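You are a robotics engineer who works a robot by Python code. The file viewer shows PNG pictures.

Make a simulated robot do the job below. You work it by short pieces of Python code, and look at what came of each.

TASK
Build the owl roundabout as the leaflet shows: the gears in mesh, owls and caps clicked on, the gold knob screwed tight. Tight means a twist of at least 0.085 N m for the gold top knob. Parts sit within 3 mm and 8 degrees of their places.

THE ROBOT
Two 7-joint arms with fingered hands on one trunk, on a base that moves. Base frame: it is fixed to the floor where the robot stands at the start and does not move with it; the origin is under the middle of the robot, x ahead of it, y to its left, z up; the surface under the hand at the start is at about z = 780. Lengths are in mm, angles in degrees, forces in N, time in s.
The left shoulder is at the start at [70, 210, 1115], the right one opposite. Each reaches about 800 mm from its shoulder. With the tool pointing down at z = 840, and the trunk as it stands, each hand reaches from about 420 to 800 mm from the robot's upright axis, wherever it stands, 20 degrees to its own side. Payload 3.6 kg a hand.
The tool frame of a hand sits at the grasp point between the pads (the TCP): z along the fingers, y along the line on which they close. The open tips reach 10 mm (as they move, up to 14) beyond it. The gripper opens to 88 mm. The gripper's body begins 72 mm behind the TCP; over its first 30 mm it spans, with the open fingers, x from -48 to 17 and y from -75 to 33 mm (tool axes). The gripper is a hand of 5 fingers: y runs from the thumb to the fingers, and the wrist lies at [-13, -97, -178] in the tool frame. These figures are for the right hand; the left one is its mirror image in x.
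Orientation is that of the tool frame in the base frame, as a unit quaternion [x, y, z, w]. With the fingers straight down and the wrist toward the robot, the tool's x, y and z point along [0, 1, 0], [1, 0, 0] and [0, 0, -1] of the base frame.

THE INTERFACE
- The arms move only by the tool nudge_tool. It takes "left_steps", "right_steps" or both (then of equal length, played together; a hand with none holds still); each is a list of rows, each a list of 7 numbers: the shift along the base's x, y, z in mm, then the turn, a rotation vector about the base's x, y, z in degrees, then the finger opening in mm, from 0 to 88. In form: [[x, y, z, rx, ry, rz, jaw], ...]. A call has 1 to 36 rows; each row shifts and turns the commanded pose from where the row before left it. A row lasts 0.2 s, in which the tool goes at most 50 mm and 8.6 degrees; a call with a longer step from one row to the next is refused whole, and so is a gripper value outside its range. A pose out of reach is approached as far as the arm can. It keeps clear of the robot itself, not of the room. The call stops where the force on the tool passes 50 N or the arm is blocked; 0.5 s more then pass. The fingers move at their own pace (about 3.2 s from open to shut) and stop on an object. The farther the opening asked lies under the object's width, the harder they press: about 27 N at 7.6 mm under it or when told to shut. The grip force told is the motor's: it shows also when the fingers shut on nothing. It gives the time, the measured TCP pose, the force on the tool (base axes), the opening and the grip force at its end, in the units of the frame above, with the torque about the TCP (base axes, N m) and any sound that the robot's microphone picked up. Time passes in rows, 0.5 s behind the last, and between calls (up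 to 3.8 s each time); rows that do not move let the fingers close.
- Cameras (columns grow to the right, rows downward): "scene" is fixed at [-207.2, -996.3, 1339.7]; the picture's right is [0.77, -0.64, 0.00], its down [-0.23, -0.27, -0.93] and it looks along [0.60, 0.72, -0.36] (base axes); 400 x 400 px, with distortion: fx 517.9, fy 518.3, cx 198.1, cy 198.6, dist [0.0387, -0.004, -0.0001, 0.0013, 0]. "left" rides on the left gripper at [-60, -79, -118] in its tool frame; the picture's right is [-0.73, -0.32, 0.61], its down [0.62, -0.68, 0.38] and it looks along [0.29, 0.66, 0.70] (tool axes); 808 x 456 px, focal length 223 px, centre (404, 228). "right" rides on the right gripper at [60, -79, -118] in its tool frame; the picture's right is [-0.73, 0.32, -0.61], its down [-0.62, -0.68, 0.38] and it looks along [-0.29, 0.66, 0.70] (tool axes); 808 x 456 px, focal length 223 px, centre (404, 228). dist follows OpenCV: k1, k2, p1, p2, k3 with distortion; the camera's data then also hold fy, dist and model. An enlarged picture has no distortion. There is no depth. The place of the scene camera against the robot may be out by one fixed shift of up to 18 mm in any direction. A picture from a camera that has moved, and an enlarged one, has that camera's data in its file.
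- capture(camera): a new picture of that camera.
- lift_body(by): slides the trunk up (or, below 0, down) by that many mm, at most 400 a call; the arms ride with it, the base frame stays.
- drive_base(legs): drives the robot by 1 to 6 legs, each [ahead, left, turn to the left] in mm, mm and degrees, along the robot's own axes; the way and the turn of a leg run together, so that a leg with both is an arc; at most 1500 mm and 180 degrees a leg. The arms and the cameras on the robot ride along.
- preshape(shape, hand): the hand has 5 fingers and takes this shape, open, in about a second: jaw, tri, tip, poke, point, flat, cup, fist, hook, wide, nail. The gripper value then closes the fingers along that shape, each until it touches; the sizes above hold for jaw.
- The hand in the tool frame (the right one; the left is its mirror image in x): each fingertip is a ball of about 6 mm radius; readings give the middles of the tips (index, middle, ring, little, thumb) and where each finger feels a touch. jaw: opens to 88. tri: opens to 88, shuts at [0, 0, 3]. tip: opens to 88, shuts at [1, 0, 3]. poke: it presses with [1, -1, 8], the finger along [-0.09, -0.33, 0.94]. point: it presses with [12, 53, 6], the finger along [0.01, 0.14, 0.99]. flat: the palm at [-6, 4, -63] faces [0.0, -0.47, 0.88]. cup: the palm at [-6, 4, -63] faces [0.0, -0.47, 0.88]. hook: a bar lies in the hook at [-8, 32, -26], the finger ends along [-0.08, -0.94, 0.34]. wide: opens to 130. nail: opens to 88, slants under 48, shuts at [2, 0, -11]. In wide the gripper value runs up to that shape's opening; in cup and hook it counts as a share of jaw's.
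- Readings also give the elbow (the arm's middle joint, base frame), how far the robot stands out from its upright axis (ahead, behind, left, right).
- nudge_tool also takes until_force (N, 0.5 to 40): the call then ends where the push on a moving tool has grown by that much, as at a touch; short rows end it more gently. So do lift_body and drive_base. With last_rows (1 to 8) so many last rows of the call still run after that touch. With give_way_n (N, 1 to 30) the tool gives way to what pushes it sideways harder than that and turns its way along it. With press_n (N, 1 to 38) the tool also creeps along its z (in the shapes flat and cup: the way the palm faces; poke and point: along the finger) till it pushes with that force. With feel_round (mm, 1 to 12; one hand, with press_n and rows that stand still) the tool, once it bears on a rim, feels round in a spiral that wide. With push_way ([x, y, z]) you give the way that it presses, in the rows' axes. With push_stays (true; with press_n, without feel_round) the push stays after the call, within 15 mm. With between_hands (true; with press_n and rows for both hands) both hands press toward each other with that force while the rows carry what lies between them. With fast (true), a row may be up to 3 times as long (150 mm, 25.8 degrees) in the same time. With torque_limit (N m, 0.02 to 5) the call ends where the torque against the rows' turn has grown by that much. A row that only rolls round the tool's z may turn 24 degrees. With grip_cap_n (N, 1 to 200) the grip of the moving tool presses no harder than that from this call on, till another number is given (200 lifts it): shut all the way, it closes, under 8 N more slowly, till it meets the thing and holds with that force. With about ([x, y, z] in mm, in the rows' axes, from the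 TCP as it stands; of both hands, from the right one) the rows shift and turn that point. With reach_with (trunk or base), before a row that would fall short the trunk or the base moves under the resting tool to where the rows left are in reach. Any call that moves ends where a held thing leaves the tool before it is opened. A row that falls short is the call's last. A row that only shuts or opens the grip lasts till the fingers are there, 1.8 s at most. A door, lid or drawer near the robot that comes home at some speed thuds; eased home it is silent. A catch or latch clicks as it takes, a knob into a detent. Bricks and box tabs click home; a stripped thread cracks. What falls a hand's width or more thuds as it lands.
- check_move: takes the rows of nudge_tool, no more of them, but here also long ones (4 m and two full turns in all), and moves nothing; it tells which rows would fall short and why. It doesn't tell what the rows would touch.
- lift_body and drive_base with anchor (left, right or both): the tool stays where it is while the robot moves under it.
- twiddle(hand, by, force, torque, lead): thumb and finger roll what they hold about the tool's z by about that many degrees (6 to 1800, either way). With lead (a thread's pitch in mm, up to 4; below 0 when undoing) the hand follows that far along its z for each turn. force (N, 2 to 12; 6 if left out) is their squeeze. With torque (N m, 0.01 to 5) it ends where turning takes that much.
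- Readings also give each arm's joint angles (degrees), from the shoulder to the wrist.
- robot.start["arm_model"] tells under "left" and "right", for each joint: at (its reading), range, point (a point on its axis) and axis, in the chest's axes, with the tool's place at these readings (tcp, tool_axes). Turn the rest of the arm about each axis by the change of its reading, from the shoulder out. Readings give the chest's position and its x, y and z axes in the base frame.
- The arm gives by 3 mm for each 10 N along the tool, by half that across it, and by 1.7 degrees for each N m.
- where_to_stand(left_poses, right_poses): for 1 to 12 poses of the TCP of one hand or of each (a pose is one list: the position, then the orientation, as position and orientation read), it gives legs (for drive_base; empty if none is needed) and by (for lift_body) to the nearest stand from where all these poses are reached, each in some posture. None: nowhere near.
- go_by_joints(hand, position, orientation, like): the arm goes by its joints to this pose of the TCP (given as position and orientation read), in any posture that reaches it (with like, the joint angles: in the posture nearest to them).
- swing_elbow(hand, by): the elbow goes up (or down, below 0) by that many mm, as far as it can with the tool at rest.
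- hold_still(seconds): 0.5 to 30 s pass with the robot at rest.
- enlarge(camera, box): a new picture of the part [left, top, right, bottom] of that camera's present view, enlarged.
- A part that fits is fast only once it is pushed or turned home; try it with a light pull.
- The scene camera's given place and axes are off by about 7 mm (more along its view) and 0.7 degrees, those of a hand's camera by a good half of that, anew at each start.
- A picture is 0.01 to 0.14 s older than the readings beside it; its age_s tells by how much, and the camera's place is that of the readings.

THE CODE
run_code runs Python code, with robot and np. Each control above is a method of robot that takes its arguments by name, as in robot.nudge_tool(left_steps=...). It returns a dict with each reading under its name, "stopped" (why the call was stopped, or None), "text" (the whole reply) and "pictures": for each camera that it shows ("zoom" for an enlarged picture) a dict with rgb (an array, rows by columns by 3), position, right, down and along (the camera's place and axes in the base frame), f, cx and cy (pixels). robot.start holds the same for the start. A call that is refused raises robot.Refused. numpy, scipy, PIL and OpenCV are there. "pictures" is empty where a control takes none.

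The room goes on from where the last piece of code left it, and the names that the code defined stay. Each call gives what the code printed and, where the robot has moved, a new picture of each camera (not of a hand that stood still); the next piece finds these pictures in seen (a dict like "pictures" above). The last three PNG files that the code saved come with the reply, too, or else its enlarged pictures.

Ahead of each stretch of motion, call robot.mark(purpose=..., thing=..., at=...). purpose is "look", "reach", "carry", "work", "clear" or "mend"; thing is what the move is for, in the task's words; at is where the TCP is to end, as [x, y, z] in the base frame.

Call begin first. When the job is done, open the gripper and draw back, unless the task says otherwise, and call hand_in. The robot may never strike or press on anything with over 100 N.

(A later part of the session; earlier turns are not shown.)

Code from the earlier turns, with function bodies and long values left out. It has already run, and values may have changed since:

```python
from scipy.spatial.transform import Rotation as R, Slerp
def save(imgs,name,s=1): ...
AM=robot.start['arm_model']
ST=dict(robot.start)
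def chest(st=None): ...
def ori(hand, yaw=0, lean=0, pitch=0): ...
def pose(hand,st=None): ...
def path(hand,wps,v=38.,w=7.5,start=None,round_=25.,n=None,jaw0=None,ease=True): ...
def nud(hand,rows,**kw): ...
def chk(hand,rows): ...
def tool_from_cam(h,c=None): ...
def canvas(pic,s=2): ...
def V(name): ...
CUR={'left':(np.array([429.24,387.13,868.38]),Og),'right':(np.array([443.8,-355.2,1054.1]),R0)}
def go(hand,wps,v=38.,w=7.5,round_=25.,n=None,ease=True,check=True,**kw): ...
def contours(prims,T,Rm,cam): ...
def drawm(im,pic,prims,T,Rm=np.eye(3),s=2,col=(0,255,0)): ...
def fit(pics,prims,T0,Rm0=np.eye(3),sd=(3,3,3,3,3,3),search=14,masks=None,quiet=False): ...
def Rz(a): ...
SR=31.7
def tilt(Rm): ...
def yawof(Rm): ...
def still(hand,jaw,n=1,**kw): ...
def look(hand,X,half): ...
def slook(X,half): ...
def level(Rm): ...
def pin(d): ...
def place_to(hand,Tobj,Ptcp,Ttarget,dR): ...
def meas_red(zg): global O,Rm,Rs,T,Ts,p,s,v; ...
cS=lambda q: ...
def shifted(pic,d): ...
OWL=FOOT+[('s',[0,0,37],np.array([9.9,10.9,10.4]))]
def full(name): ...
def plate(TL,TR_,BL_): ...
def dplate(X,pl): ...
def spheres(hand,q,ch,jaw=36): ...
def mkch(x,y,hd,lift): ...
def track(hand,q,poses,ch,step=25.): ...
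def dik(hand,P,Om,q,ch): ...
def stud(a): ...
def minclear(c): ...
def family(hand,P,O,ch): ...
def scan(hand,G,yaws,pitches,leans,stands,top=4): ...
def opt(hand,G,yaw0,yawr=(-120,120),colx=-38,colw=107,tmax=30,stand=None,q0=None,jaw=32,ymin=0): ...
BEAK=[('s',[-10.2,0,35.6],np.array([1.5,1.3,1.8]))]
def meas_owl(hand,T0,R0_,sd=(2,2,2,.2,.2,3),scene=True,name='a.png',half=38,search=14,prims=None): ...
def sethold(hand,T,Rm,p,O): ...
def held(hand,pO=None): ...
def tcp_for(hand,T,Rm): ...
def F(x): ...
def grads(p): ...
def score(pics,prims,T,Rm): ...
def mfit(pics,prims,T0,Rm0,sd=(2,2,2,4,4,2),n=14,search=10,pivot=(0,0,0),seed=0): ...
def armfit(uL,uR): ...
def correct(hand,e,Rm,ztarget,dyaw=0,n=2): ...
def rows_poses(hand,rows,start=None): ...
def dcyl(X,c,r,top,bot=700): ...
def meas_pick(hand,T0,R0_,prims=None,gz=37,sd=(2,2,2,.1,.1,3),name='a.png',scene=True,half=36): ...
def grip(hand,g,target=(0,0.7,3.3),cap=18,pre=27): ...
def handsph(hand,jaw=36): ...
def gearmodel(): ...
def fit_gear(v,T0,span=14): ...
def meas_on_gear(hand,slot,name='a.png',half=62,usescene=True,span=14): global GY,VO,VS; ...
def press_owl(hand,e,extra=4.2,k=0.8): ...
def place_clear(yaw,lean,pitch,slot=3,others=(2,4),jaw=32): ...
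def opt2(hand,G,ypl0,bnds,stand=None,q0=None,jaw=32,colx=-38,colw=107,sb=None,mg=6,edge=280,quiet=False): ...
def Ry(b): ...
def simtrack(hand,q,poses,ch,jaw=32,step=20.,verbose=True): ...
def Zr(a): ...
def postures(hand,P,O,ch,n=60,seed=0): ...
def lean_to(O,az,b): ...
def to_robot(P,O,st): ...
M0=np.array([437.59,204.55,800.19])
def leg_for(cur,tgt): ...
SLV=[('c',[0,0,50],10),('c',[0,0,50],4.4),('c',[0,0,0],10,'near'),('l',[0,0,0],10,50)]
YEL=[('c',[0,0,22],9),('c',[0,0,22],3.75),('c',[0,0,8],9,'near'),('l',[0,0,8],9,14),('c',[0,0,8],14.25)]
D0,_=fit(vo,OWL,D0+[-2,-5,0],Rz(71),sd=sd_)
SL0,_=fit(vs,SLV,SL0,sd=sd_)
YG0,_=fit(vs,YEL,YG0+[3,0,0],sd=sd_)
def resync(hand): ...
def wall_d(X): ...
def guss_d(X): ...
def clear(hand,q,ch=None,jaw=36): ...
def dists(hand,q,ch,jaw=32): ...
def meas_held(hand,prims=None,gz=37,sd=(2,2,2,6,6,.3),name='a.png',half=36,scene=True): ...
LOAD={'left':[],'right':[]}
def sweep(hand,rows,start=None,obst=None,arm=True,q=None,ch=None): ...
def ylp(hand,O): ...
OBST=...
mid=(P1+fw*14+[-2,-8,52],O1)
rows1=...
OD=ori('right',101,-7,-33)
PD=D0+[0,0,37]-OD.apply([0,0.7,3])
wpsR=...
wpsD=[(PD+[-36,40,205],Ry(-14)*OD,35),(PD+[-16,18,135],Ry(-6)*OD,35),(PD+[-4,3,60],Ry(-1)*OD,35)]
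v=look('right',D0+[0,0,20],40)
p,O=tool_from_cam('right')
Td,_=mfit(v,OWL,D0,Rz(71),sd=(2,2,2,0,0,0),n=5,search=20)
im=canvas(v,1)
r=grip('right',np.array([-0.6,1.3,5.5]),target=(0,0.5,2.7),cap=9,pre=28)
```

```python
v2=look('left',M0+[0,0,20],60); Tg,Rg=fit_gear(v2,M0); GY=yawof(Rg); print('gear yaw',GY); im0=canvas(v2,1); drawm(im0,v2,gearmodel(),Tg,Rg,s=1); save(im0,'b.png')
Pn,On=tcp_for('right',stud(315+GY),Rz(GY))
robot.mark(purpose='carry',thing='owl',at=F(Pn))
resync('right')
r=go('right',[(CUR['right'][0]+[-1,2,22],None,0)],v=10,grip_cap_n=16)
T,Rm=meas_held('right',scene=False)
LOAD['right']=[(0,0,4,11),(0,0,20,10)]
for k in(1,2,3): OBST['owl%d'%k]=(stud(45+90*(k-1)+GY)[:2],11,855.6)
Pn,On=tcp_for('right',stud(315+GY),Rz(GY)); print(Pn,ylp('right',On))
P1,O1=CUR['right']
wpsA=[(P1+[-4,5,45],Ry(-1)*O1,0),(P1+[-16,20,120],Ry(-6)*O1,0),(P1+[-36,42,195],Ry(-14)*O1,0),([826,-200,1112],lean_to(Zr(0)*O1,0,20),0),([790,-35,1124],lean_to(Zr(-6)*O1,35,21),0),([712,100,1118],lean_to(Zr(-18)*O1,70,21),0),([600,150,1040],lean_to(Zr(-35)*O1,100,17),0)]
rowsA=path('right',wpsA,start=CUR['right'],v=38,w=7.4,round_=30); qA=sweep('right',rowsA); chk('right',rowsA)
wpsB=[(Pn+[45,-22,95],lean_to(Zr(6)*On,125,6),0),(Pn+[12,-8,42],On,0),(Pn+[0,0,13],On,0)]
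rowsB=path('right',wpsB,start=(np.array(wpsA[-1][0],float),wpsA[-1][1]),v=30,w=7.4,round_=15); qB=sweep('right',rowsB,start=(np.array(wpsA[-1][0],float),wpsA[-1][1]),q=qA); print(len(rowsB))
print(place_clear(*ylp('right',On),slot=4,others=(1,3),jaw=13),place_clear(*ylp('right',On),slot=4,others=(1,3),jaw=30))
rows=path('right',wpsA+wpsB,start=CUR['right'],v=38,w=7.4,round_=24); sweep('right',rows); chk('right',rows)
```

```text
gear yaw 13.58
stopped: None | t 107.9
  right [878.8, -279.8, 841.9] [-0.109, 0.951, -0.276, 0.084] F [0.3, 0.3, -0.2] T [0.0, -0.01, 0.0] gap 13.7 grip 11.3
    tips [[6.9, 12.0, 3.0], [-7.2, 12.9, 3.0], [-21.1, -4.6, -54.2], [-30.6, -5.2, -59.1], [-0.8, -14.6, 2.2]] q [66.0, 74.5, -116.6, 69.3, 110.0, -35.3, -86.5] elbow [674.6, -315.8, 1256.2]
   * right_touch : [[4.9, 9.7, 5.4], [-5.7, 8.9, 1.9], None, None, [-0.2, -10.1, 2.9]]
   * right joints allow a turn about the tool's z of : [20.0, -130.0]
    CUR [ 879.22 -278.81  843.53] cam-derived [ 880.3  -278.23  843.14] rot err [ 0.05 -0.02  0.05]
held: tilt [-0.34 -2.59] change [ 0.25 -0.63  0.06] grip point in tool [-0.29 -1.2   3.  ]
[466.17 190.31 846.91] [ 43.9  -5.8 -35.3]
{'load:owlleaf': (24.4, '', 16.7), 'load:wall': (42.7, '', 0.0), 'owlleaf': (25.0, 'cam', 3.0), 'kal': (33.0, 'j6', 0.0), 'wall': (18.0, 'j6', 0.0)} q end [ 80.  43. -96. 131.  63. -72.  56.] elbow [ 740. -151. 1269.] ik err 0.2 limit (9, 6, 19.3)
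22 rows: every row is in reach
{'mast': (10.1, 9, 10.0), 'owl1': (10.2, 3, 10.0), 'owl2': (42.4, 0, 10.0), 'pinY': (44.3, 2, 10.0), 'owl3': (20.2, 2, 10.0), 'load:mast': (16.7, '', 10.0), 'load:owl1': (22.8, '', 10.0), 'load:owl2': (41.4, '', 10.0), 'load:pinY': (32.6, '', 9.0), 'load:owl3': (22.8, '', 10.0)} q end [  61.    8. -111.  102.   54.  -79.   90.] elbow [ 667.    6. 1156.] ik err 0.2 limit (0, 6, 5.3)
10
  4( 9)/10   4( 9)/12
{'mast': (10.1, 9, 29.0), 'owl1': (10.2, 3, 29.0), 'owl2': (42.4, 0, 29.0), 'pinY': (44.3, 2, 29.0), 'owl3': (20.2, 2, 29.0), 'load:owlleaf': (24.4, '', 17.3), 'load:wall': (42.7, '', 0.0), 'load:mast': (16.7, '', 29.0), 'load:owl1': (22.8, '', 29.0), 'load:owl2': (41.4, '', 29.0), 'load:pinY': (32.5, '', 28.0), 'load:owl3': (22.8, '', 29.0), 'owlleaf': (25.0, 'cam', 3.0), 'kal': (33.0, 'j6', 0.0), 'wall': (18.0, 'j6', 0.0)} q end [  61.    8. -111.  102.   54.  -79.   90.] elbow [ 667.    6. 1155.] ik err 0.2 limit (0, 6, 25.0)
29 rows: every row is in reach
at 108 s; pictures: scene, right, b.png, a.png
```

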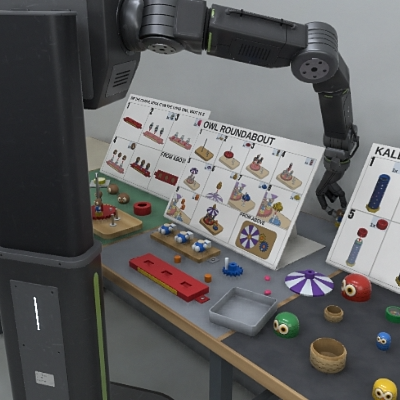

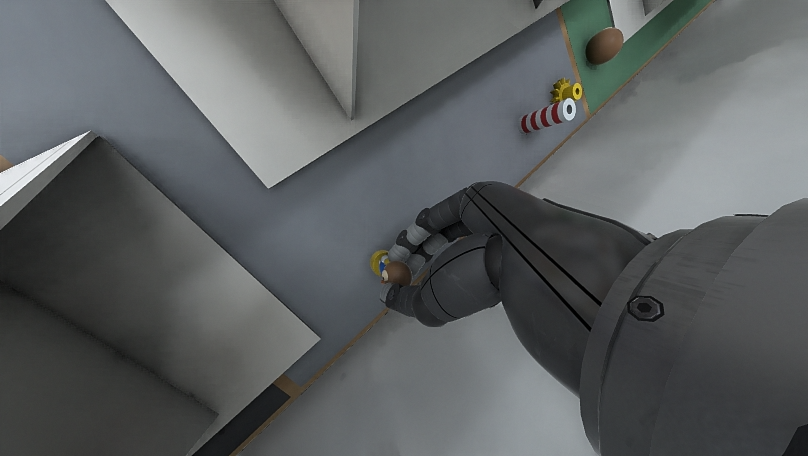

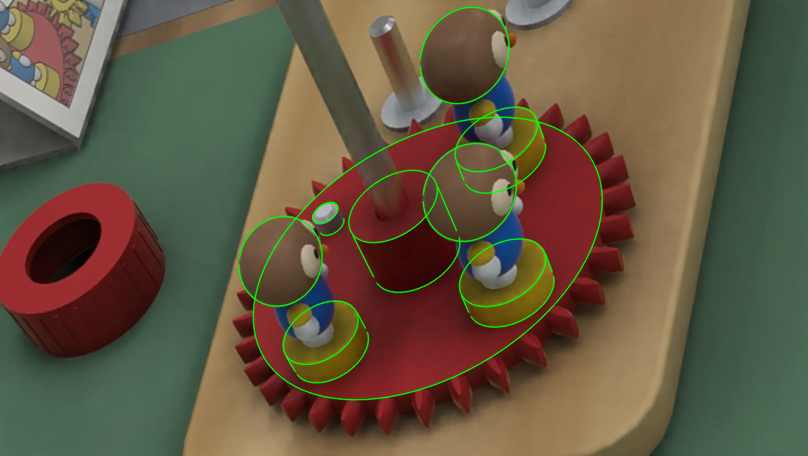

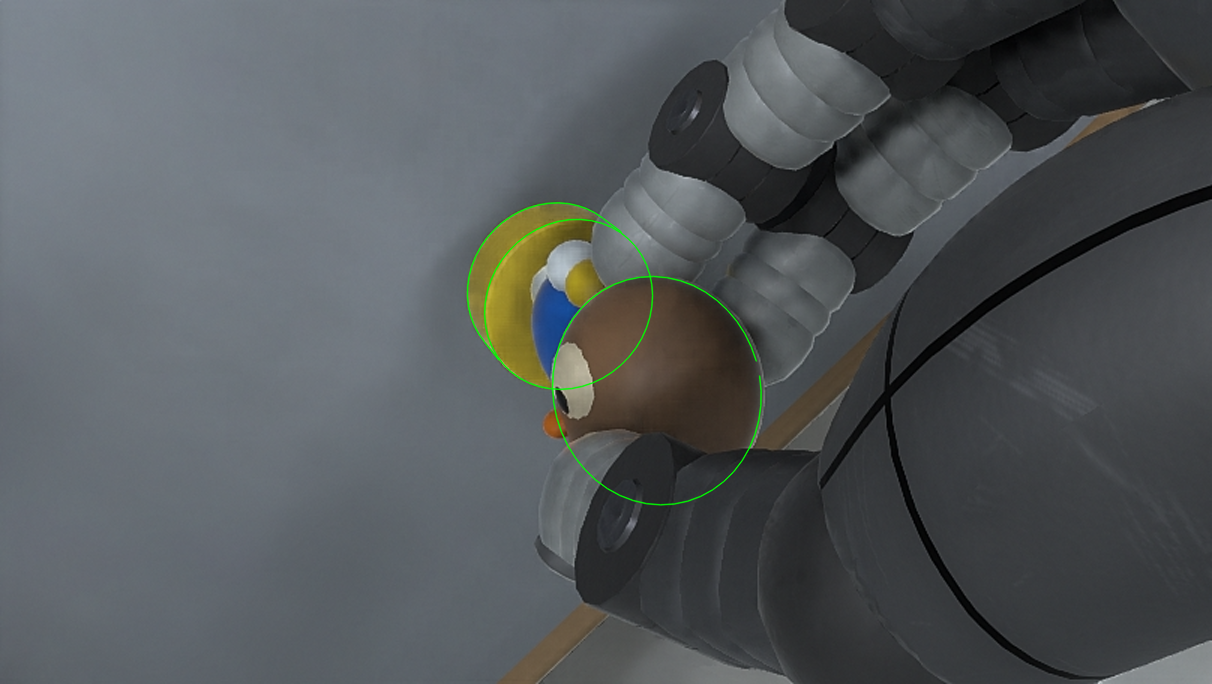

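```python
wpsB[-1]=(Pn+[1,-0.5,14],On,0)
r=go('right',wpsA+wpsB,v=38,w=7.4,round_=24,grip_cap_n=18)
e,Rm=meas_on_gear('right',4)
```

```text
stopped: None | t 114.7
  right [466.9, 190.6, 858.5] [0.357, 0.881, -0.3, -0.073] F [-0.6, -0.7, 0.5] T [-0.01, 0.01, 0.01] gap 12.9 grip 12.5
    tips [[8.2, 10.5, 3.3], [-8.3, 10.7, 3.0], [-21.2, -4.5, -55.6], [-30.6, -5.2, -59.1], [-0.8, -14.6, 2.2]] q [70.8, 3.1, -121.4, 102.2, 60.8, -69.8, 96.9] elbow [672.5, 39.1, 1198.3]
   * right_touch : [[5.3, 9.8, 5.4], [-5.6, 7.9, 3.1], None, None, [-0.9, -10.4, 3.5]]
   * right joints allow a turn about the tool's z of : [50.0, -130.0]
    CUR [467.17 189.81 860.91] cam-derived [465.05 190.78 859.46] rot err [-0.33  0.05 -0.02]
gear yaw 13.65 tilt [-0.07  0.09] hand/scene see gear at [-0.28 -0.57  1.15] [ 0.35 -0.14  0.32] | owl - stud [-0.2   0.75 11.1 ] owl tilt [-0.24 -0.1 ] yaw 13.58 head in tool [-0.84 -0.92  3.18] TCP [465.32 191.35 858.31]
at 115 s; pictures: scene, right, a.png
```

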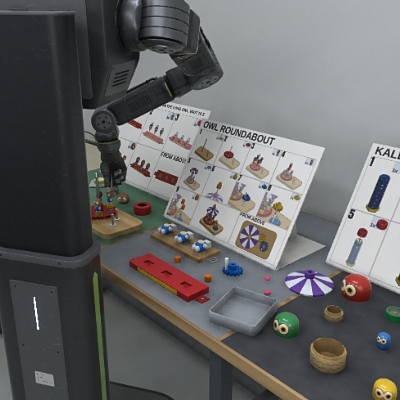

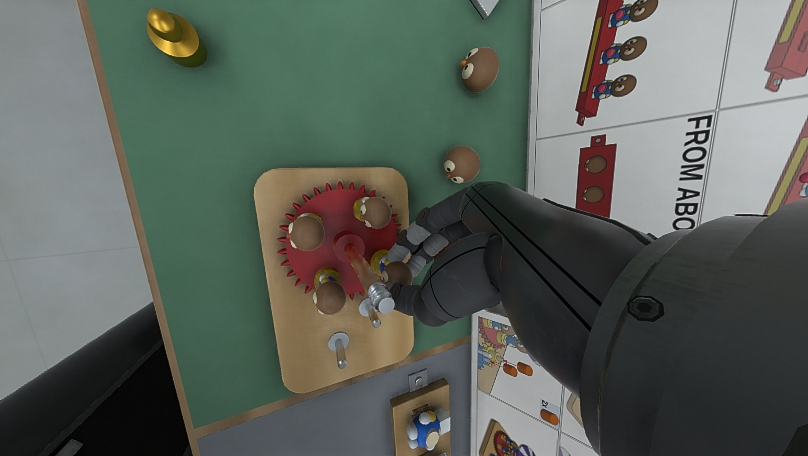

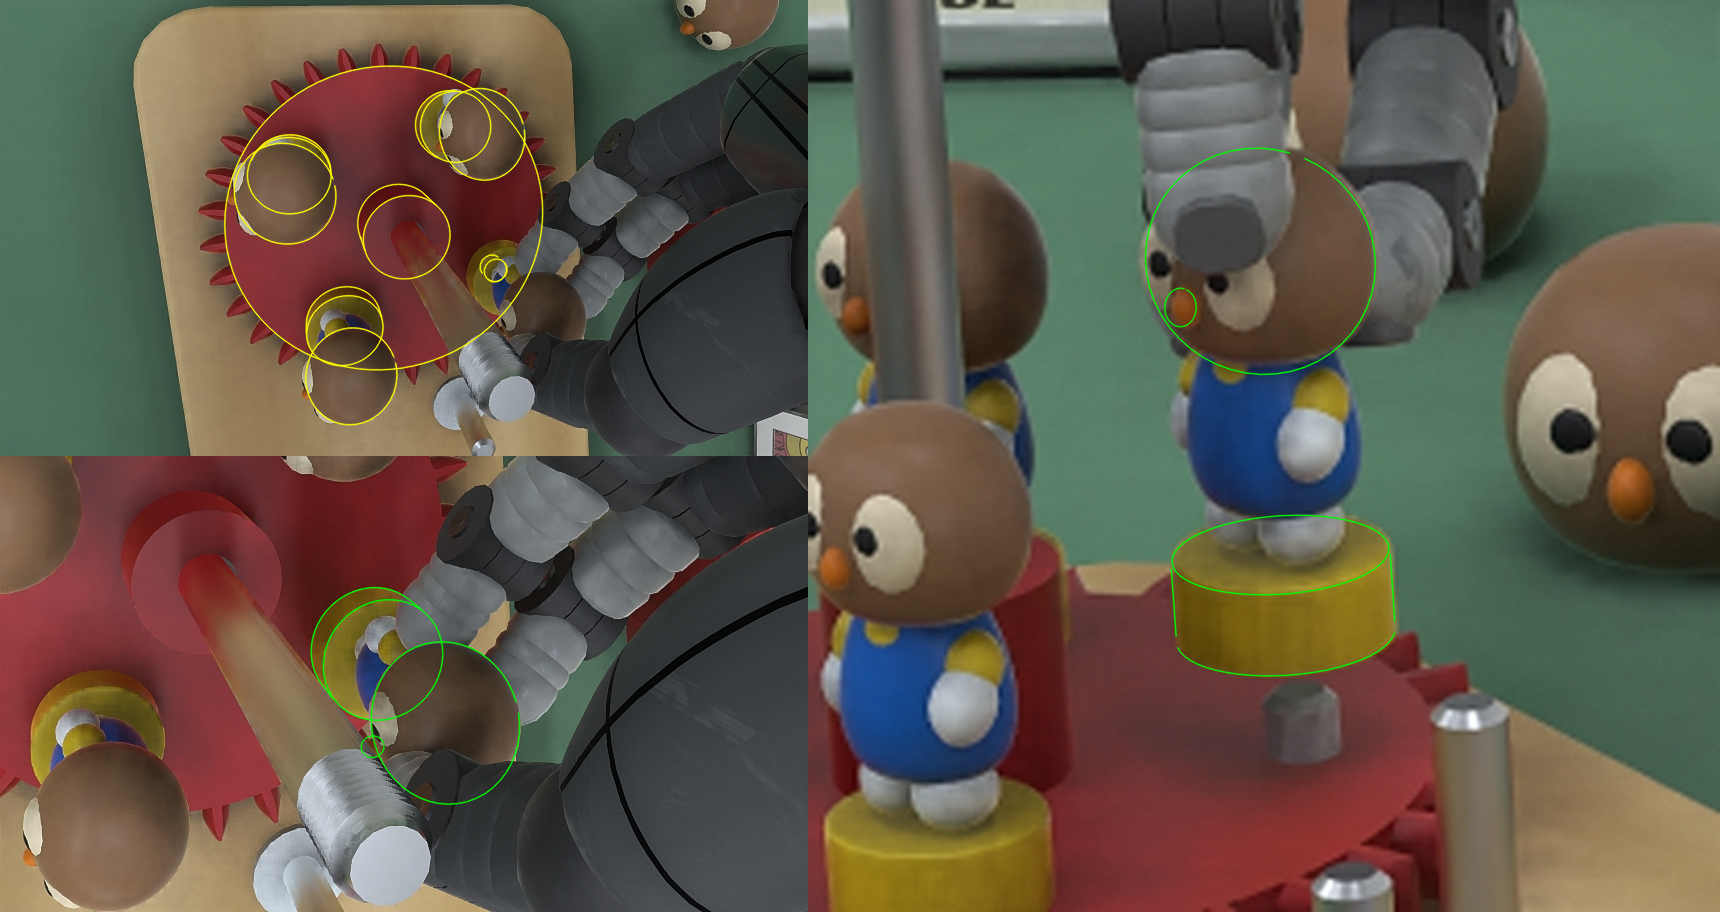

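```python
robot.mark(purpose='work',thing='owl',at=F(CUR['right'][0]-e))
r=nud('right',[[0.35,-0.8,-2,0,0,0,0],[0,0,-2,0,0,0,0]]+[[0,0,-1.16,0,0,0,0]]*10,until_force=12)
e,Rm=meas_on_gear('right',4)
```

```text
stopped: None | t 117.4
  right [467.4, 189.2, 846.4] [0.357, 0.882, -0.299, -0.072] F [0.9, 0.4, 9.4] T [-0.01, 0.01, -0.05] gap 12.4 grip 18.0
    tips [[7.0, 10.2, 1.8], [-5.2, 10.7, 3.3], [-21.2, -4.5, -55.6], [-30.6, -5.2, -59.1], [-0.4, -15.1, 1.8]] q [69.2, 3.0, -122.2, 100.3, 59.5, -68.7, 96.4] elbow [670.3, 36.6, 1188.4]
   * right_touch : [[4.8, 10.1, 7.4], [-4.8, 7.5, 2.9], None, None, [0.0, -10.8, 3.4]]
   * right joints allow a turn about the tool's z of : [50.0, -130.0]
   * heard : snap
gear yaw 12.07 tilt [ 1.41 -1.07] hand/scene see gear at [ 1.03 -0.22  2.5 ] [-0.28  0.53  0.51] | owl - stud [0.08 0.04 0.04] owl tilt [ 1.42 -1.46] yaw 13.61 head in tool [-0.49 -2.22  2.49] TCP [467.18 189.03 844.91]
at 117 s; pictures: scene, right, a.png
```

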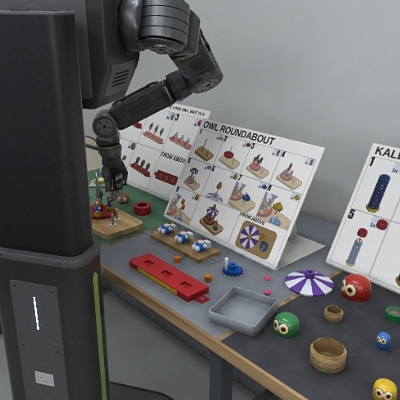

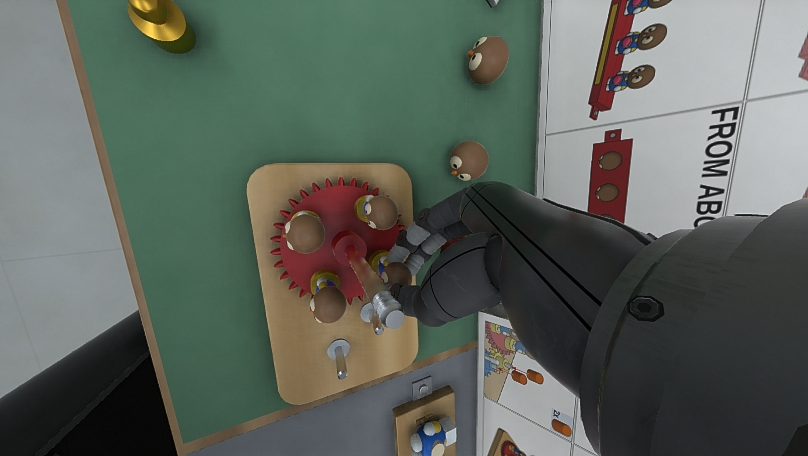

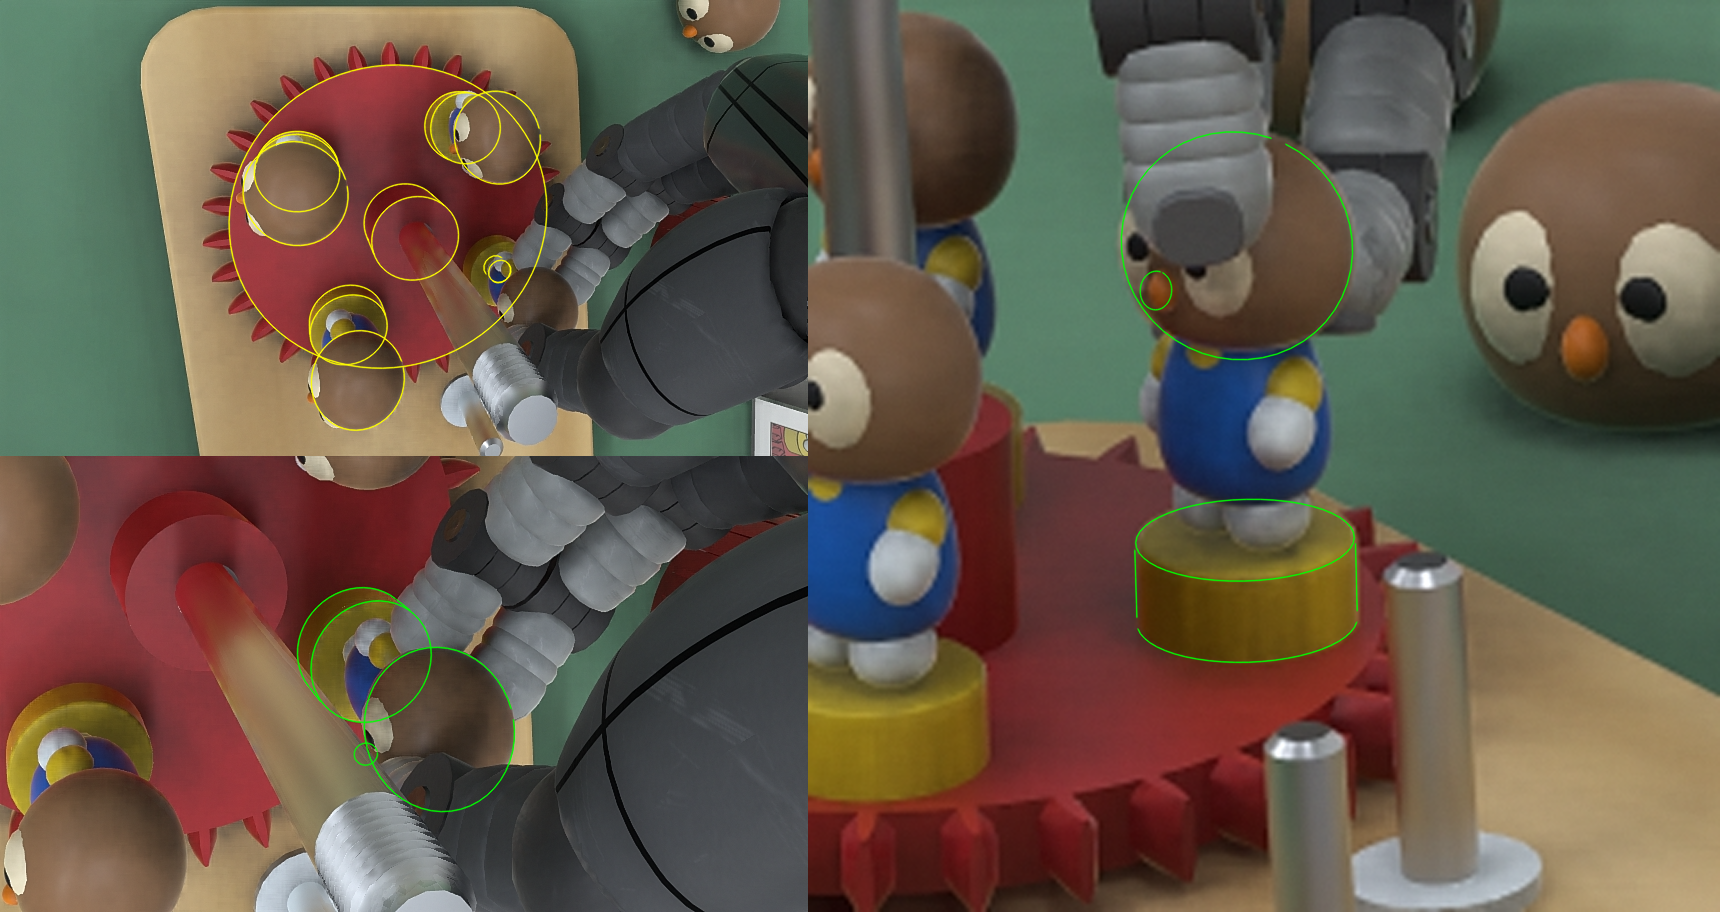

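```python
r=nud('right',[[0,0,3,0,0,0,0],[0,0,2.3,0,0,0,0],[0,0,1.4,0,0,0,0]])
e,Rm=meas_on_gear('right',4)
PLACED=[1,2,3,4]
STAND=(266.4,15.0,33.0,201)
for lm,pm in((-5,-5),(-8,-8),(-11,-8),(-11,-3)):
    opt2('right',SL0+[0,0,41],(100,lm,pm),[(60,150),(lm,20),(pm,5)],stand=STAND,mg=15)
print('yellow')
for lm,pm in((-8,-5),(-12,-5),(-16,-5),(-16,0)):
    opt2('right',YG0+[0,0,17],(100,lm,pm),[(60,150),(lm,20),(pm,5)],stand=STAND,mg=10,q0=np.array([80,50,-135,70,150,-15,-95.]))
for y0,yr,q7 in((-60,(-130,-30),140),(-90,(-130,-70),165),(20,(-30,60),20)):
    opt2('right',YG0+[0,0,17],(y0,12,-5),[yr,(10,30),(-8,8)],stand=STAND,mg=6,q0=np.array([75,45,-135,66,70,-30,float(q7)]))
```

```text
stopped: None | t 118.6
  right [466.8, 187.6, 851.0] [0.358, 0.881, -0.3, -0.073] F [-1.6, 0.2, -0.7] T [0.01, 0.06, -0.02] gap 11.5 grip 18.4
    tips [[8.3, 10.9, 3.3], [-7.6, 11.0, 3.4], [-21.2, -4.5, -55.6], [-30.6, -5.2, -59.1], [-0.1, -12.7, 2.1]] q [70.2, 3.0, -122.6, 101.2, 60.1, -68.5, 96.9] elbow [673.1, 37.6, 1193.0]
   * right_touch : [[5.3, 10.5, 4.8], [-6.2, 7.5, 3.3], None, None, [0.0, -10.0, 3.1]]
   * right joints allow a turn about the tool's z of : [50.0, -130.0]
gear yaw 10.55 tilt [-0.05  0.43] hand/scene see gear at [ 2.05 -0.52  3.89] [2.35 0.78 1.94] | owl - stud [ 0.58  0.04 -0.07] owl tilt [-0.46 -0.18] yaw 13.64 head in tool [-0.55 -0.72  3.55] TCP [465.26 189.07 847.69]
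  clr 12.6 stand [266.  15.  33. 201.] ylp [92. -5. -5.] q [  61.   59. -109.   67.  143.  -28.  -94.] elbow [ 702. -247. 1220.] {'owlleaf': (33, 'fore'), 'wall': (13, 'l6')} eq 0.0
  clr 17.5 stand [266.  15.  33. 201.] ylp [95. -8. -8.] q [  64.   59. -113.   70.  137.  -25.  -91.] elbow [ 705. -245. 1226.] {'owlleaf': (34, 'fore'), 'wall': (17, 'hand')} eq 0.0
  clr 22.4 stand [266.  15.  33. 201.] ylp [ 98. -11.  -8.] q [  63.   59. -112.   71.  136.  -23.  -95.] elbow [ 703. -250. 1226.] {'owlleaf': (30, 'fore'), 'wall': (22, 'hand')} eq 0.0
  clr 21.5 stand [266.  15.  33. 201.] ylp [ 98. -11.  -3.] q [  58.   60. -106.   69.  148.  -25. -107.] elbow [ 696. -258. 1217.] {'owlleaf': (24, 'fore'), 'wall': (22, 'hand')} eq 0.0
yellow
  clr 13.5 stand [266.  15.  33. 201.] ylp [95. -8. -5.] q [  64.   46. -117.   60.  152.  -22.  -98.] elbow [ 717. -184. 1203.] {'owlleaf': (24, 'fore'), 'wall': (14, 'hand')} eq 0.0
  clr 19.7 stand [266.  15.  33. 201.] ylp [ 99. -12.  -5.] q [  64.   47. -117.   63.  153.  -20. -105.] elbow [ 716. -190. 1204.] {'owlleaf': (20, 'fore'), 'wall': (20, 'hand')} eq 0.0
  clr 19.9 stand [266.  15.  33. 201.] ylp [ 99. -12.  -5.] q [  64.   47. -118.   63.  154.  -19. -105.] elbow [ 716. -189. 1205.] {'owlleaf': (20, 'fore'), 'wall': (20, 'hand')} eq 0.0
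  clr 14.0 stand [266.  15.  33. 201.] ylp [96. -9.  0.] q [  57.   48. -107.   59.  154.  -25. -106.] elbow [ 706. -200. 1188.] {'owlleaf': (14, 'fore'), 'wall': (14, 'l6')} eq 0.0
  clr -0.8 stand [266.  15.  33. 201.] ylp [-79.  10.  -8.] q [  66.   29. -119.   61.   66.  -68.  166.] elbow [ 717.  -95. 1192.] {'owlleaf': (-1, 'fore'), 'leftleaf': (34, 'j6'), 'wall': (5, 'cam')} eq 0.0
  clr -0.8 stand [266.  15.  33. 201.] ylp [-79.  10.  -8.] q [  66.   29. -119.   61.   66.  -68.  166.] elbow [ 717.  -95. 1192.] {'owlleaf': (-1, 'fore'), 'leftleaf': (34, 'j6'), 'wall': (5, 'cam')} eq 0.0
  clr 2.9 stand [266.  15.  33. 201.] ylp [35. 10.  0.] q [  74.   44. -141.   73.  139.   13.  -12.] elbow [ 728. -175. 1230.] {'owlleaf': (3, 'fore'), 'wall': (3, 'hand'), 'wedge': (30, 'cam')} eq 0.0
at 119 s; pictures: scene, right, a.png
```

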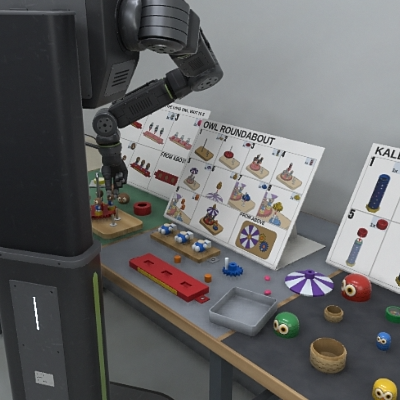

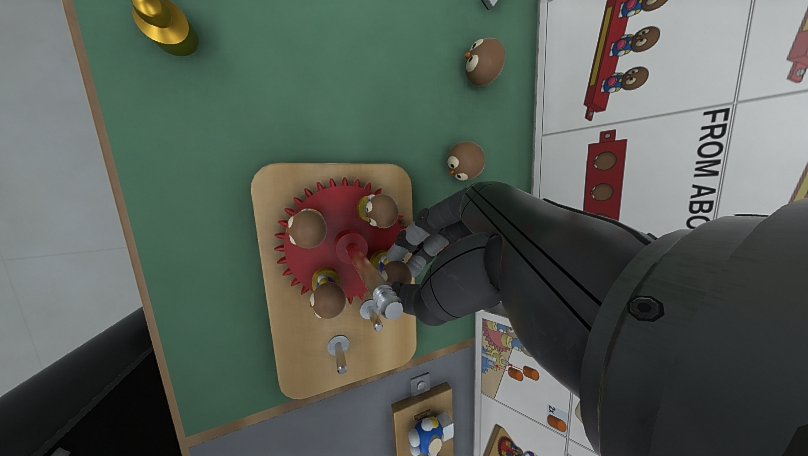

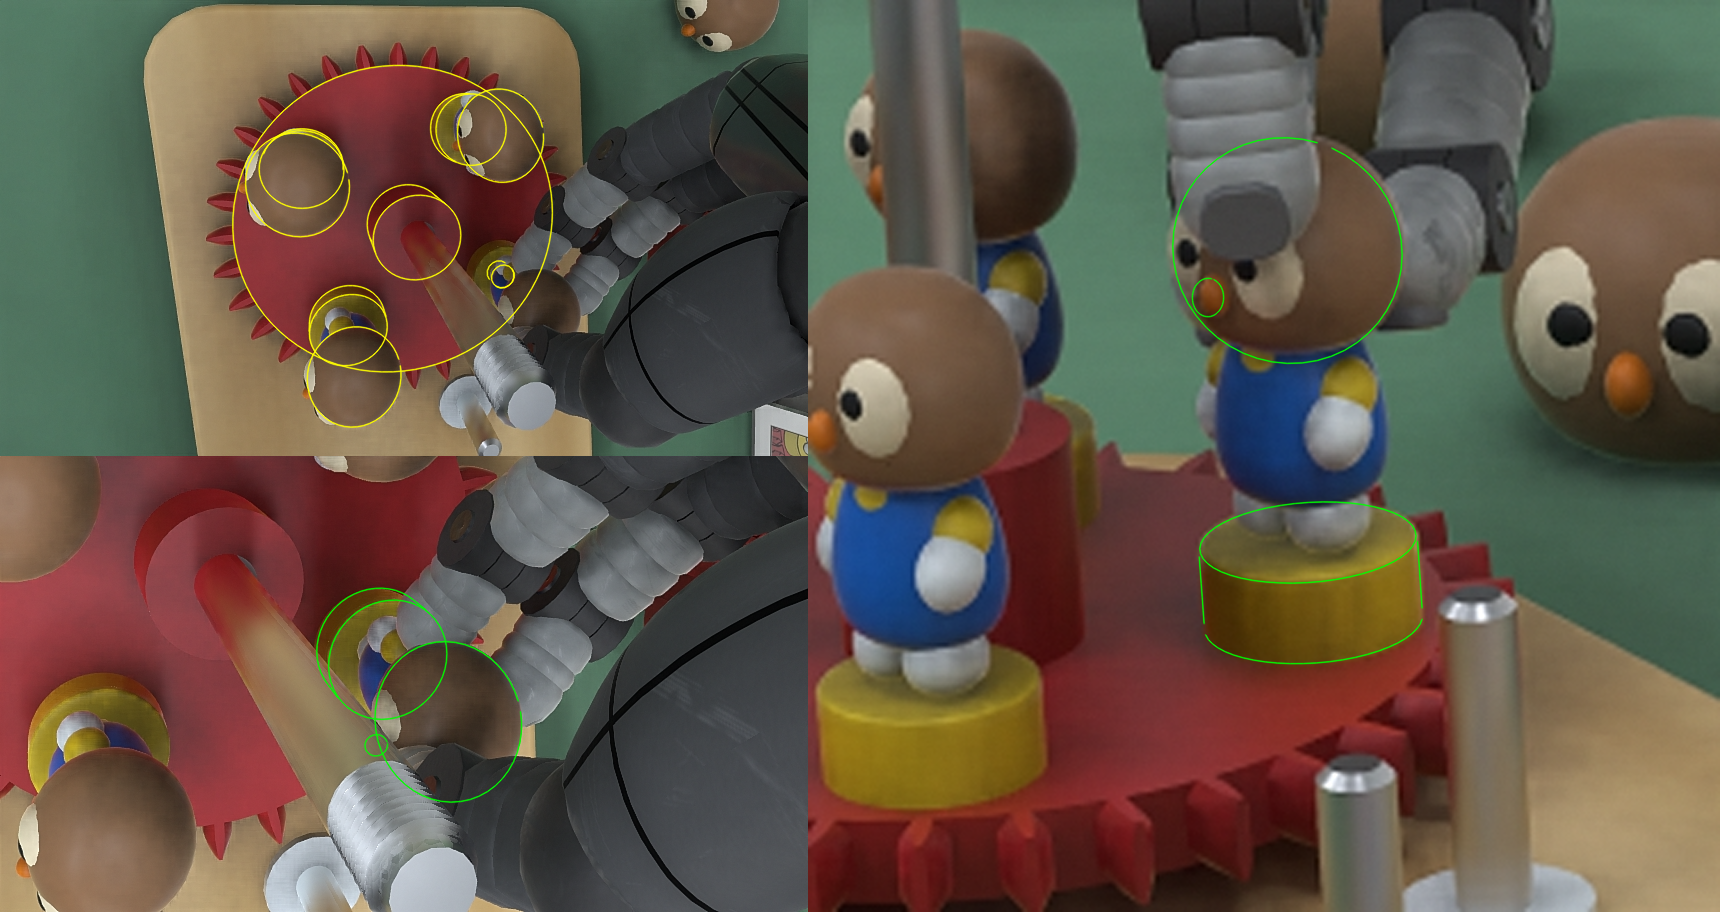

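```python
import inspect
p_,O_=tool_from_cam('right'); print(p_,pose('right')[0])
CUR['right']=(np.array([466.3,188.8,850.2]),CUR['right'][1])
O4=CUR['right'][1]; ty=O4.apply([0,1,0]); ty[2]=0; ty/=np.linalg.norm(ty)
LOAD['right']=[]
OBST['owl4']=(M0[:2]+SR*np.array([np.cos(np.radians(-31.4)),np.sin(np.radians(-31.4))]),11,855.6)
print(OBST['owl4'])
st=(CUR['right'][0]+[0,0,-2.5],O4)
OS=ori('right',95,-7,-7); PS=np.array([SL0[0],SL0[1],780+41])-OS.apply([0,0.5,3])
print(PS)
wp=[(st[0]+ty*4+[0,0,22],O4,31),(st[0]+ty*4+[12,-14,80],O4,31),((590,135,1040),lean_to(OS,100,18),34),((712,95,1110),lean_to(OS,70,21),34)]
rows=path('right',wp,start=st,jaw0=31,round_=15)
print(len(rows)); q1=sweep('right',rows,start=st,obst={k:v for k,v in OBST.items() if k!='owl4'})
chk('right',rows)
```

```text
[467.31 188.55 851.58] [466.8 187.6 851. ]
(array([464.65, 188.03]), 11, 855.6)
[870.63 -49.33 824.02]
18
{'mast': (5.5, 9, 0.0), 'owl1': (12.6, 3, 0.0), 'owl2': (43.2, 2, 0.0), 'pinY': (34.7, 2, 0.0), 'owl3': (13.2, 2, 0.0)} q end [ 130.   73. -147.  137.   55.  -22.   16.] elbow [ 672. -312. 1364.] ik err 2.8 limit (0, 3, 15.3)
18 rows: right hand would fall short: row 12, 13 (row 12: joint 4 at its end (1 is at the shoulder); short by 17.0 mm and 7.0 degrees; another posture of the arm reaches the last pose; with reach_with the robot looks for a place from which the rows are in reach)
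at 119 s; pictures: scene
```

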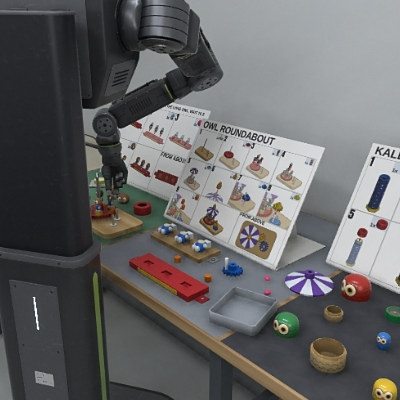

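```python
for y1,y2,xx in [(60,80,590),(55,70,600),(65,85,610)]:
    wp=[(st[0]+ty*4+[0,0,22],O4,31),(st[0]+ty*4+[14,-16,80],O4,31),((xx,135,1040),lean_to(ori('right',y1,-7,-12),100,12),34),((712,95,1110),lean_to(ori('right',y2,-7,-7),70,21),34),((790,-35,1118),lean_to(OS,35,21),34)]
    rows=path('right',wp,start=st,jaw0=31,round_=15)
    q1=sweep('right',rows,start=st,obst={k:v for k,v in OBST.items() if k!='owl4'})
    chk('right',rows)
    simtrack('right',q1,[(PS+[-26,0,205],Ry(-15)*OS if not isinstance(Ry(1),np.ndarray) else R.from_matrix(Ry(-15))*OS),(PS+[-10,0,135],R.from_euler('y',-6,degrees=True)*OS),(PS+[-2,0,60],R.from_euler('y',-1,degrees=True)*OS),(PS,OS)],chest())
```

```text
{'mast': (5.5, 9, 0.0), 'owl1': (12.6, 3, 0.0), 'owl2': (43.2, 2, 0.0), 'pinY': (34.7, 2, 0.0), 'owl3': (13.2, 2, 0.0)} q end [ 134.  105. -136.  131.   85.  -48.  -42.] elbow [ 574. -391. 1258.] ik err 10.7 limit (0, 4, 7.7)
17 rows: right hand would fall short: row 8, 9, 10, 11, 13, 14, 15, 16 (row 8: joint 4 at its end (1 is at the shoulder); short by 11.0 mm and 3.0 degrees; another posture of the arm reaches the last pose; with reach_with the robot looks for a place from which the rows are in reach)
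   [ 845.  -49. 1029.] q [ 125.   85. -147.  114.   83.  -33.  -39.] elb [ 642. -349. 1321.] err 0.1 (56, 'wall:hand')
   [861. -49. 959.] q [ 106.   72. -143.   98.  115.  -24.  -63.] elb [ 686. -300. 1324.] err 0.1 (27, 'owlleaf:cam')
   [869. -49. 884.] q [  82.   64. -128.   81.  136.  -24.  -84.] elb [ 705. -263. 1276.] err 0.0 (19, 'wall:hand')
   [871. -49. 824.] q [  66.   58. -117.   68.  146.  -26.  -97.] elb [ 707. -238. 1229.] err 0.0 (15, 'wall:l6')
{'mast': (5.5, 9, 0.0), 'owl1': (12.6, 3, 0.0), 'owl2': (43.2, 2, 0.0), 'pinY': (34.7, 2, 0.0), 'owl3': (13.2, 2, 0.0)} q end [ 128.  104. -131.  131.   86.  -46.  -41.] elbow [ 575. -392. 1269.] ik err 8.7 limit (0, 4, 8.0)
17 rows: right hand would fall short: row 8, 9, 10, 11, 12, 13, 14, 15, 16 (row 8: joint 4 at its end (1 is at the shoulder); short by 5.0 mm and 1.0 degrees; another posture of the arm reaches the last pose; with reach_with the robot looks for a place from which the rows are in reach)
   [ 845.  -49. 1029.] q [ 121.   85. -143.  114.   83.  -34.  -39.] elb [ 641. -350. 1318.] err 0.0 (56, 'wall:hand')
   [861. -49. 959.] q [ 105.   72. -141.   98.  114.  -24.  -62.] elb [ 685. -301. 1322.] err 0.0 (27, 'owlleaf:cam')
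   [869. -49. 884.] q [  82.   64. -127.   81.  136.  -25.  -84.] elb [ 705. -264. 1276.] err 0.0 (19, 'wall:j6')
   [871. -49. 824.] q [  66.   58. -117.   68.  146.  -26.  -97.] elb [ 706. -238. 1228.] err 0.0 (15, 'wall:l6')
{'mast': (5.5, 9, 0.0), 'owl1': (12.6, 3, 0.0), 'owl2': (43.2, 2, 0.0), 'pinY': (34.7, 2, 0.0), 'owl3': (13.2, 2, 0.0)} q end [ 137.  106. -138.  131.   85.  -49.  -42.] elbow [ 573. -390. 1253.] ik err 0.4 limit (0, 3, 13.0)
17 rows: right hand would fall short: row 10 (row 10: joint 4 at its end (1 is at the shoulder); short by 35.0 mm and 8.0 degrees; another posture of the arm reaches the last pose; with reach_with the robot looks for a place from which the rows are in reach)
   [ 845.  -49. 1029.] q [ 125.   85. -147.  114.   83.  -33.  -39.] elb [ 642. -349. 1321.] err 0.2 (56, 'wall:hand')
   [861. -49. 959.] q [ 106.   72. -143.   98.  115.  -24.  -63.] elb [ 686. -300. 1324.] err 0.1 (27, 'owlleaf:cam')
   [869. -49. 884.] q [  82.   64. -128.   81.  136.  -24.  -84.] elb [ 705. -263. 1277.] err 0.0 (19, 'wall:hand')
   [871. -49. 824.] q [  66.   58. -117.   68.  146.  -26.  -97.] elb [ 707. -238. 1229.] err 0.0 (15, 'wall:l6')
at 119 s; pictures: scene
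```

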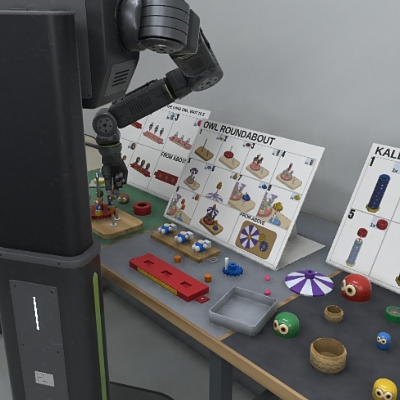

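```python
import io,contextlib
print(AM['right']['range'])
def quiet(f,*a,**k):
    b=io.StringIO()
    with contextlib.redirect_stdout(b): r=f(*a,**k)
    return r,b.getvalue()
def track(hand,rows,start,q=None,load=False):
    q=np.array(ST[hand+'_joint angles'] if q is None else q,float); ch=chest(); rg=np.array(AM[hand]['range']); lim=np.full(7,999.); cm=999; em=0
    for (p,O,j) in rows_poses(hand,rows,start)[::2]:
        q,e_=dik(hand,p,O.as_matrix(),q,ch); em=max(em,e_); lim=np.minimum(lim,np.minimum(q-rg[:,0],rg[:,1]-q)); cm=min(cm,dists(hand,q,ch,max(j,13)).min())
    return q,lim,cm,em
rng=np.random.default_rng(0); res=[]
for i in range(120):
    y1=rng.uniform(50,90); b1=rng.uniform(0,22); y2=rng.uniform(70,95); b2=rng.uniform(10,25); P1=np.array([rng.uniform(590,640),rng.uniform(130,175),rng.uniform(1010,1050)]); P2=np.array([rng.uniform(712,735),rng.uniform(70,110),rng.uniform(1085,1105)]); b3=rng.uniform(14,24)
    wp=[(st[0]+ty*4+[0,0,22],O4,31),(st[0]+ty*4+[14,-16,80],O4,31),(P1,lean_to(ori('right',y1,-7,-10),100,b1),34),(P2,lean_to(ori('right',y2,-7,-7),70,b2),34),((800,-35,1100),lean_to(OS,35,b3),34)]
    rows=path('right',wp,start=st,jaw0=31,round_=15)
    q,lim,cm,em=track('right',rows,st); res.append((min(lim[3],lim.min()+5,cm/3),lim.round(),cm,wp,(y1,b1,y2,b2,b3,P1,P2)))
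res.sort(key=lambda x:-x[0])
for r_ in res[:5]: print(r_[:3],r_[4]); chk('right',path('right',r_[3],start=st,jaw0=31,round_=15))
```

```text
[[-66.0, 170.0], [-23.0, 147.0], [-147.0, 147.0], [2.0, 144.0], [-164.0, 164.0], [-81.0, 81.0], [-172.0, 172.0]]
(np.float64(7.771295360816879), array([40., 26.,  4.,  8., 82.,  8., 74.]), np.float64(30.4163239894582)) (84.17990814582188, 2.9217017954143403, 82.92087341910087, 15.925193949963806, 23.87670869660073, array([ 629.5 ,  150.92, 1039.23]), array([ 725.02,  109.13, 1093.39]))
19 rows: every row is in reach
(np.float64(7.472038367122678), array([38., 26.,  6.,  7., 77.,  8., 74.]), np.float64(28.757139342671643)) (74.57492987795987, 0.6240380324974633, 87.98049432066851, 10.23987594285358, 17.443099788041252, array([ 627.9 ,  153.07, 1047.16]), array([ 713.52,  103.65, 1086.33]))
17 rows: every row is in reach
(np.float64(7.375084586986645), array([42., 26.,  9.,  7., 80.,  8., 74.]), np.float64(37.82472653627399)) (75.47846749285817, 5.935307702805147, 71.02433809840487, 10.247914532927936, 22.158535541215322, array([ 630.66,  171.07, 1034.27]), array([ 728.78,   91.74, 1103.7 ]))
18 rows: every row is in reach
(np.float64(6.595641919500935), array([35., 26.,  2.,  7., 79.,  8., 74.]), np.float64(38.34212219942218)) (63.598002678856986, 0.2914643816373055, 93.28922719265952, 14.815605918467593, 20.986461570509096, array([ 632.14,  173.29, 1039.1 ]), array([ 718.  ,   89.69, 1100.65]))
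18 rows: every row is in reach
(np.float64(6.544717644419336), array([37., 26.,  2.,  7., 81.,  8., 74.]), np.float64(29.493106245396355)) (83.22777062070924, 3.8085000144502397, 84.65945886995945, 24.37614002769088, 22.884898869115002, array([ 625.83,  174.12, 1032.98]), array([ 734.62,  103.48, 1100.56]))
19 rows: every row is in reach
at 119 s; pictures: scene
```

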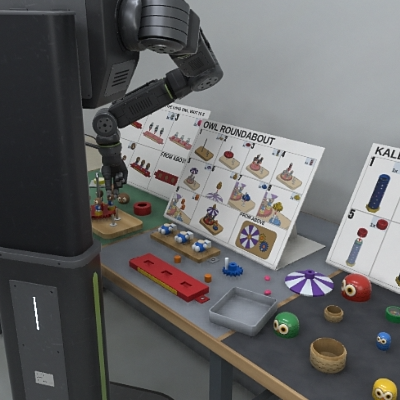

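```python
WPS=res[2][3]
robot.mark(purpose="clear",thing="fourth owl",at=[float(x) for x in WPS[1][0]])
r=nud('right',[[0,0,-2.5,0,0,0,0],[0,0,0,0,0,0,31]]); CUR['right']=st
r=go('right',WPS[:2],round_=12,v=30)
```

```text
stopped: None | t 120.7
  right [467.0, 187.1, 848.7] [0.358, 0.881, -0.3, -0.073] F [-1.2, -0.2, -0.4] T [0.01, 0.0, 0.0] gap 30.6 grip 0.1
    tips [[6.4, 20.5, 2.8], [-7.5, 20.9, 3.2], [-20.9, -6.1, -47.2], [-31.5, -7.3, -53.0], [0.1, -22.3, 2.7]] q [69.9, 2.9, -122.7, 100.9, 59.8, -68.4, 96.9] elbow [670.4, 37.6, 1193.8]
   * right joints allow a turn about the tool's z of : [50.0, -130.0]
stopped: None | t 122.3
  right [484.3, 175.5, 929.4] [0.358, 0.881, -0.3, -0.073] F [0.2, 0.7, 0.5] T [-0.02, -0.01, 0.03] gap 30.6 grip 0.0
    tips [[6.4, 20.5, 2.8], [-7.5, 20.9, 3.2], [-20.9, -6.1, -47.2], [-31.2, -7.3, -52.3], [0.1, -22.3, 2.7]] q [81.5, 8.1, -119.0, 114.5, 67.6, -72.0, 98.9] elbow [698.8, 23.2, 1253.5]
   * right joints allow a turn about the tool's z of : [60.0, -140.0]
    CUR [483.18 175.57 927.7 ] cam-derived [485.08 175.47 929.31] rot err [-0.28 -0.06 -0.05]
at 122 s; pictures: scene, right
```

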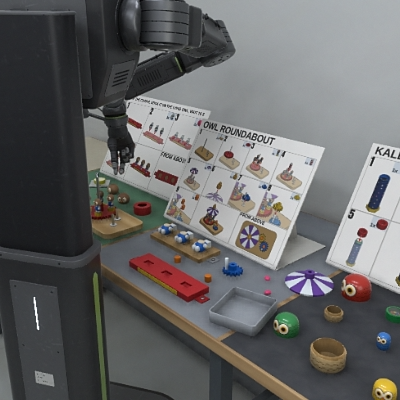

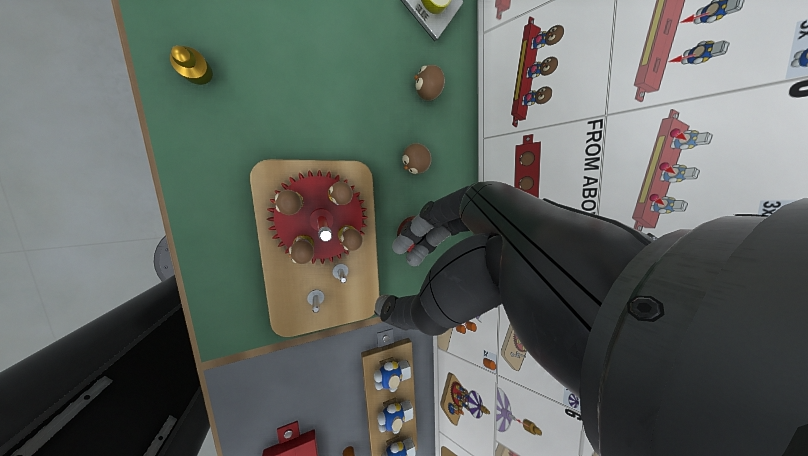

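```python
ry=lambda a:R.from_euler('y',a,degrees=True)
wp=WPS[2:]+[(PS+[-26,0,205],ry(-15)*OS,34),(PS+[-10,0,135],ry(-6)*OS,34)]
rows=path('right',wp,start=CUR['right']); q1=sweep('right',rows); 
if chk('right',rows):
    robot.mark(purpose="reach",thing="striped sleeve",at=[float(x) for x in PS])
    r=go('right',wp)
    q=ST['right_joint angles']; print(clear('right',q)); simtrack('right',q,[(PS+[-2,0,60],ry(-1)*OS),(PS,OS)],chest())
    v=look('right',[SL0[0],SL0[1]+30,805],70); im=canvas(v,1.5); drawm(im,v,SLV,[SL0[0],SL0[1],780],s=1.5); drawm(im,v,YEL,[YG0[0],YG0[1],780],s=1.5); save(im,'a.png')
```

```text
{'mast': (43.5, 0, 0.0), 'owlleaf': (27.0, 'cam', 20.0), 'wall': (33.0, 'hand', 20.0)} q end [ 106.   72. -142.   98.  114.  -24.  -62.] elbow [ 686. -301. 1323.] ik err 0.2 limit (0, 3, 16.7)
20 rows: every row is in reach
stopped: None | t 127.4
  right [861.2, -50.3, 960.6] [-0.045, 0.99, -0.062, 0.119] F [0.1, 0.2, 0.9] T [0.02, 0.01, 0.02] gap 33.9 grip 0.2
    tips [[7.5, 23.4, 2.8], [-7.8, 22.9, 2.8], [-20.9, -6.1, -47.2], [-31.2, -7.3, -52.3], [0.1, -23.7, 2.7]] q [91.9, 76.7, -123.3, 99.5, 102.1, -29.3, -55.4] elbow [677.0, -319.0, 1299.0]
   * right joints allow a turn about the tool's z of : [10.0, -150.0]
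    CUR [860.63 -49.33 959.02] cam-derived [861.25 -49.99 960.3 ] rot err [-0.25 -0.45 -0.16]
{'owlleaf': (26, 'cam'), 'kal': (195, 'fore'), 'leftleaf': (173, 'hand'), 'wall': (36, 'hand'), 'wedge': (116, 'hand')}
   [869. -49. 884.] q [  75.   66. -117.   82.  126.  -27.  -78.] elb [ 700. -275. 1264.] err 0.0 (18, 'wall:j6')
   [871. -49. 824.] q [  62.   59. -110.   69.  137.  -27.  -91.] elb [ 703. -247. 1220.] err 0.0 (15, 'wall:l6')
at 127 s; pictures: scene, right, a.png
```

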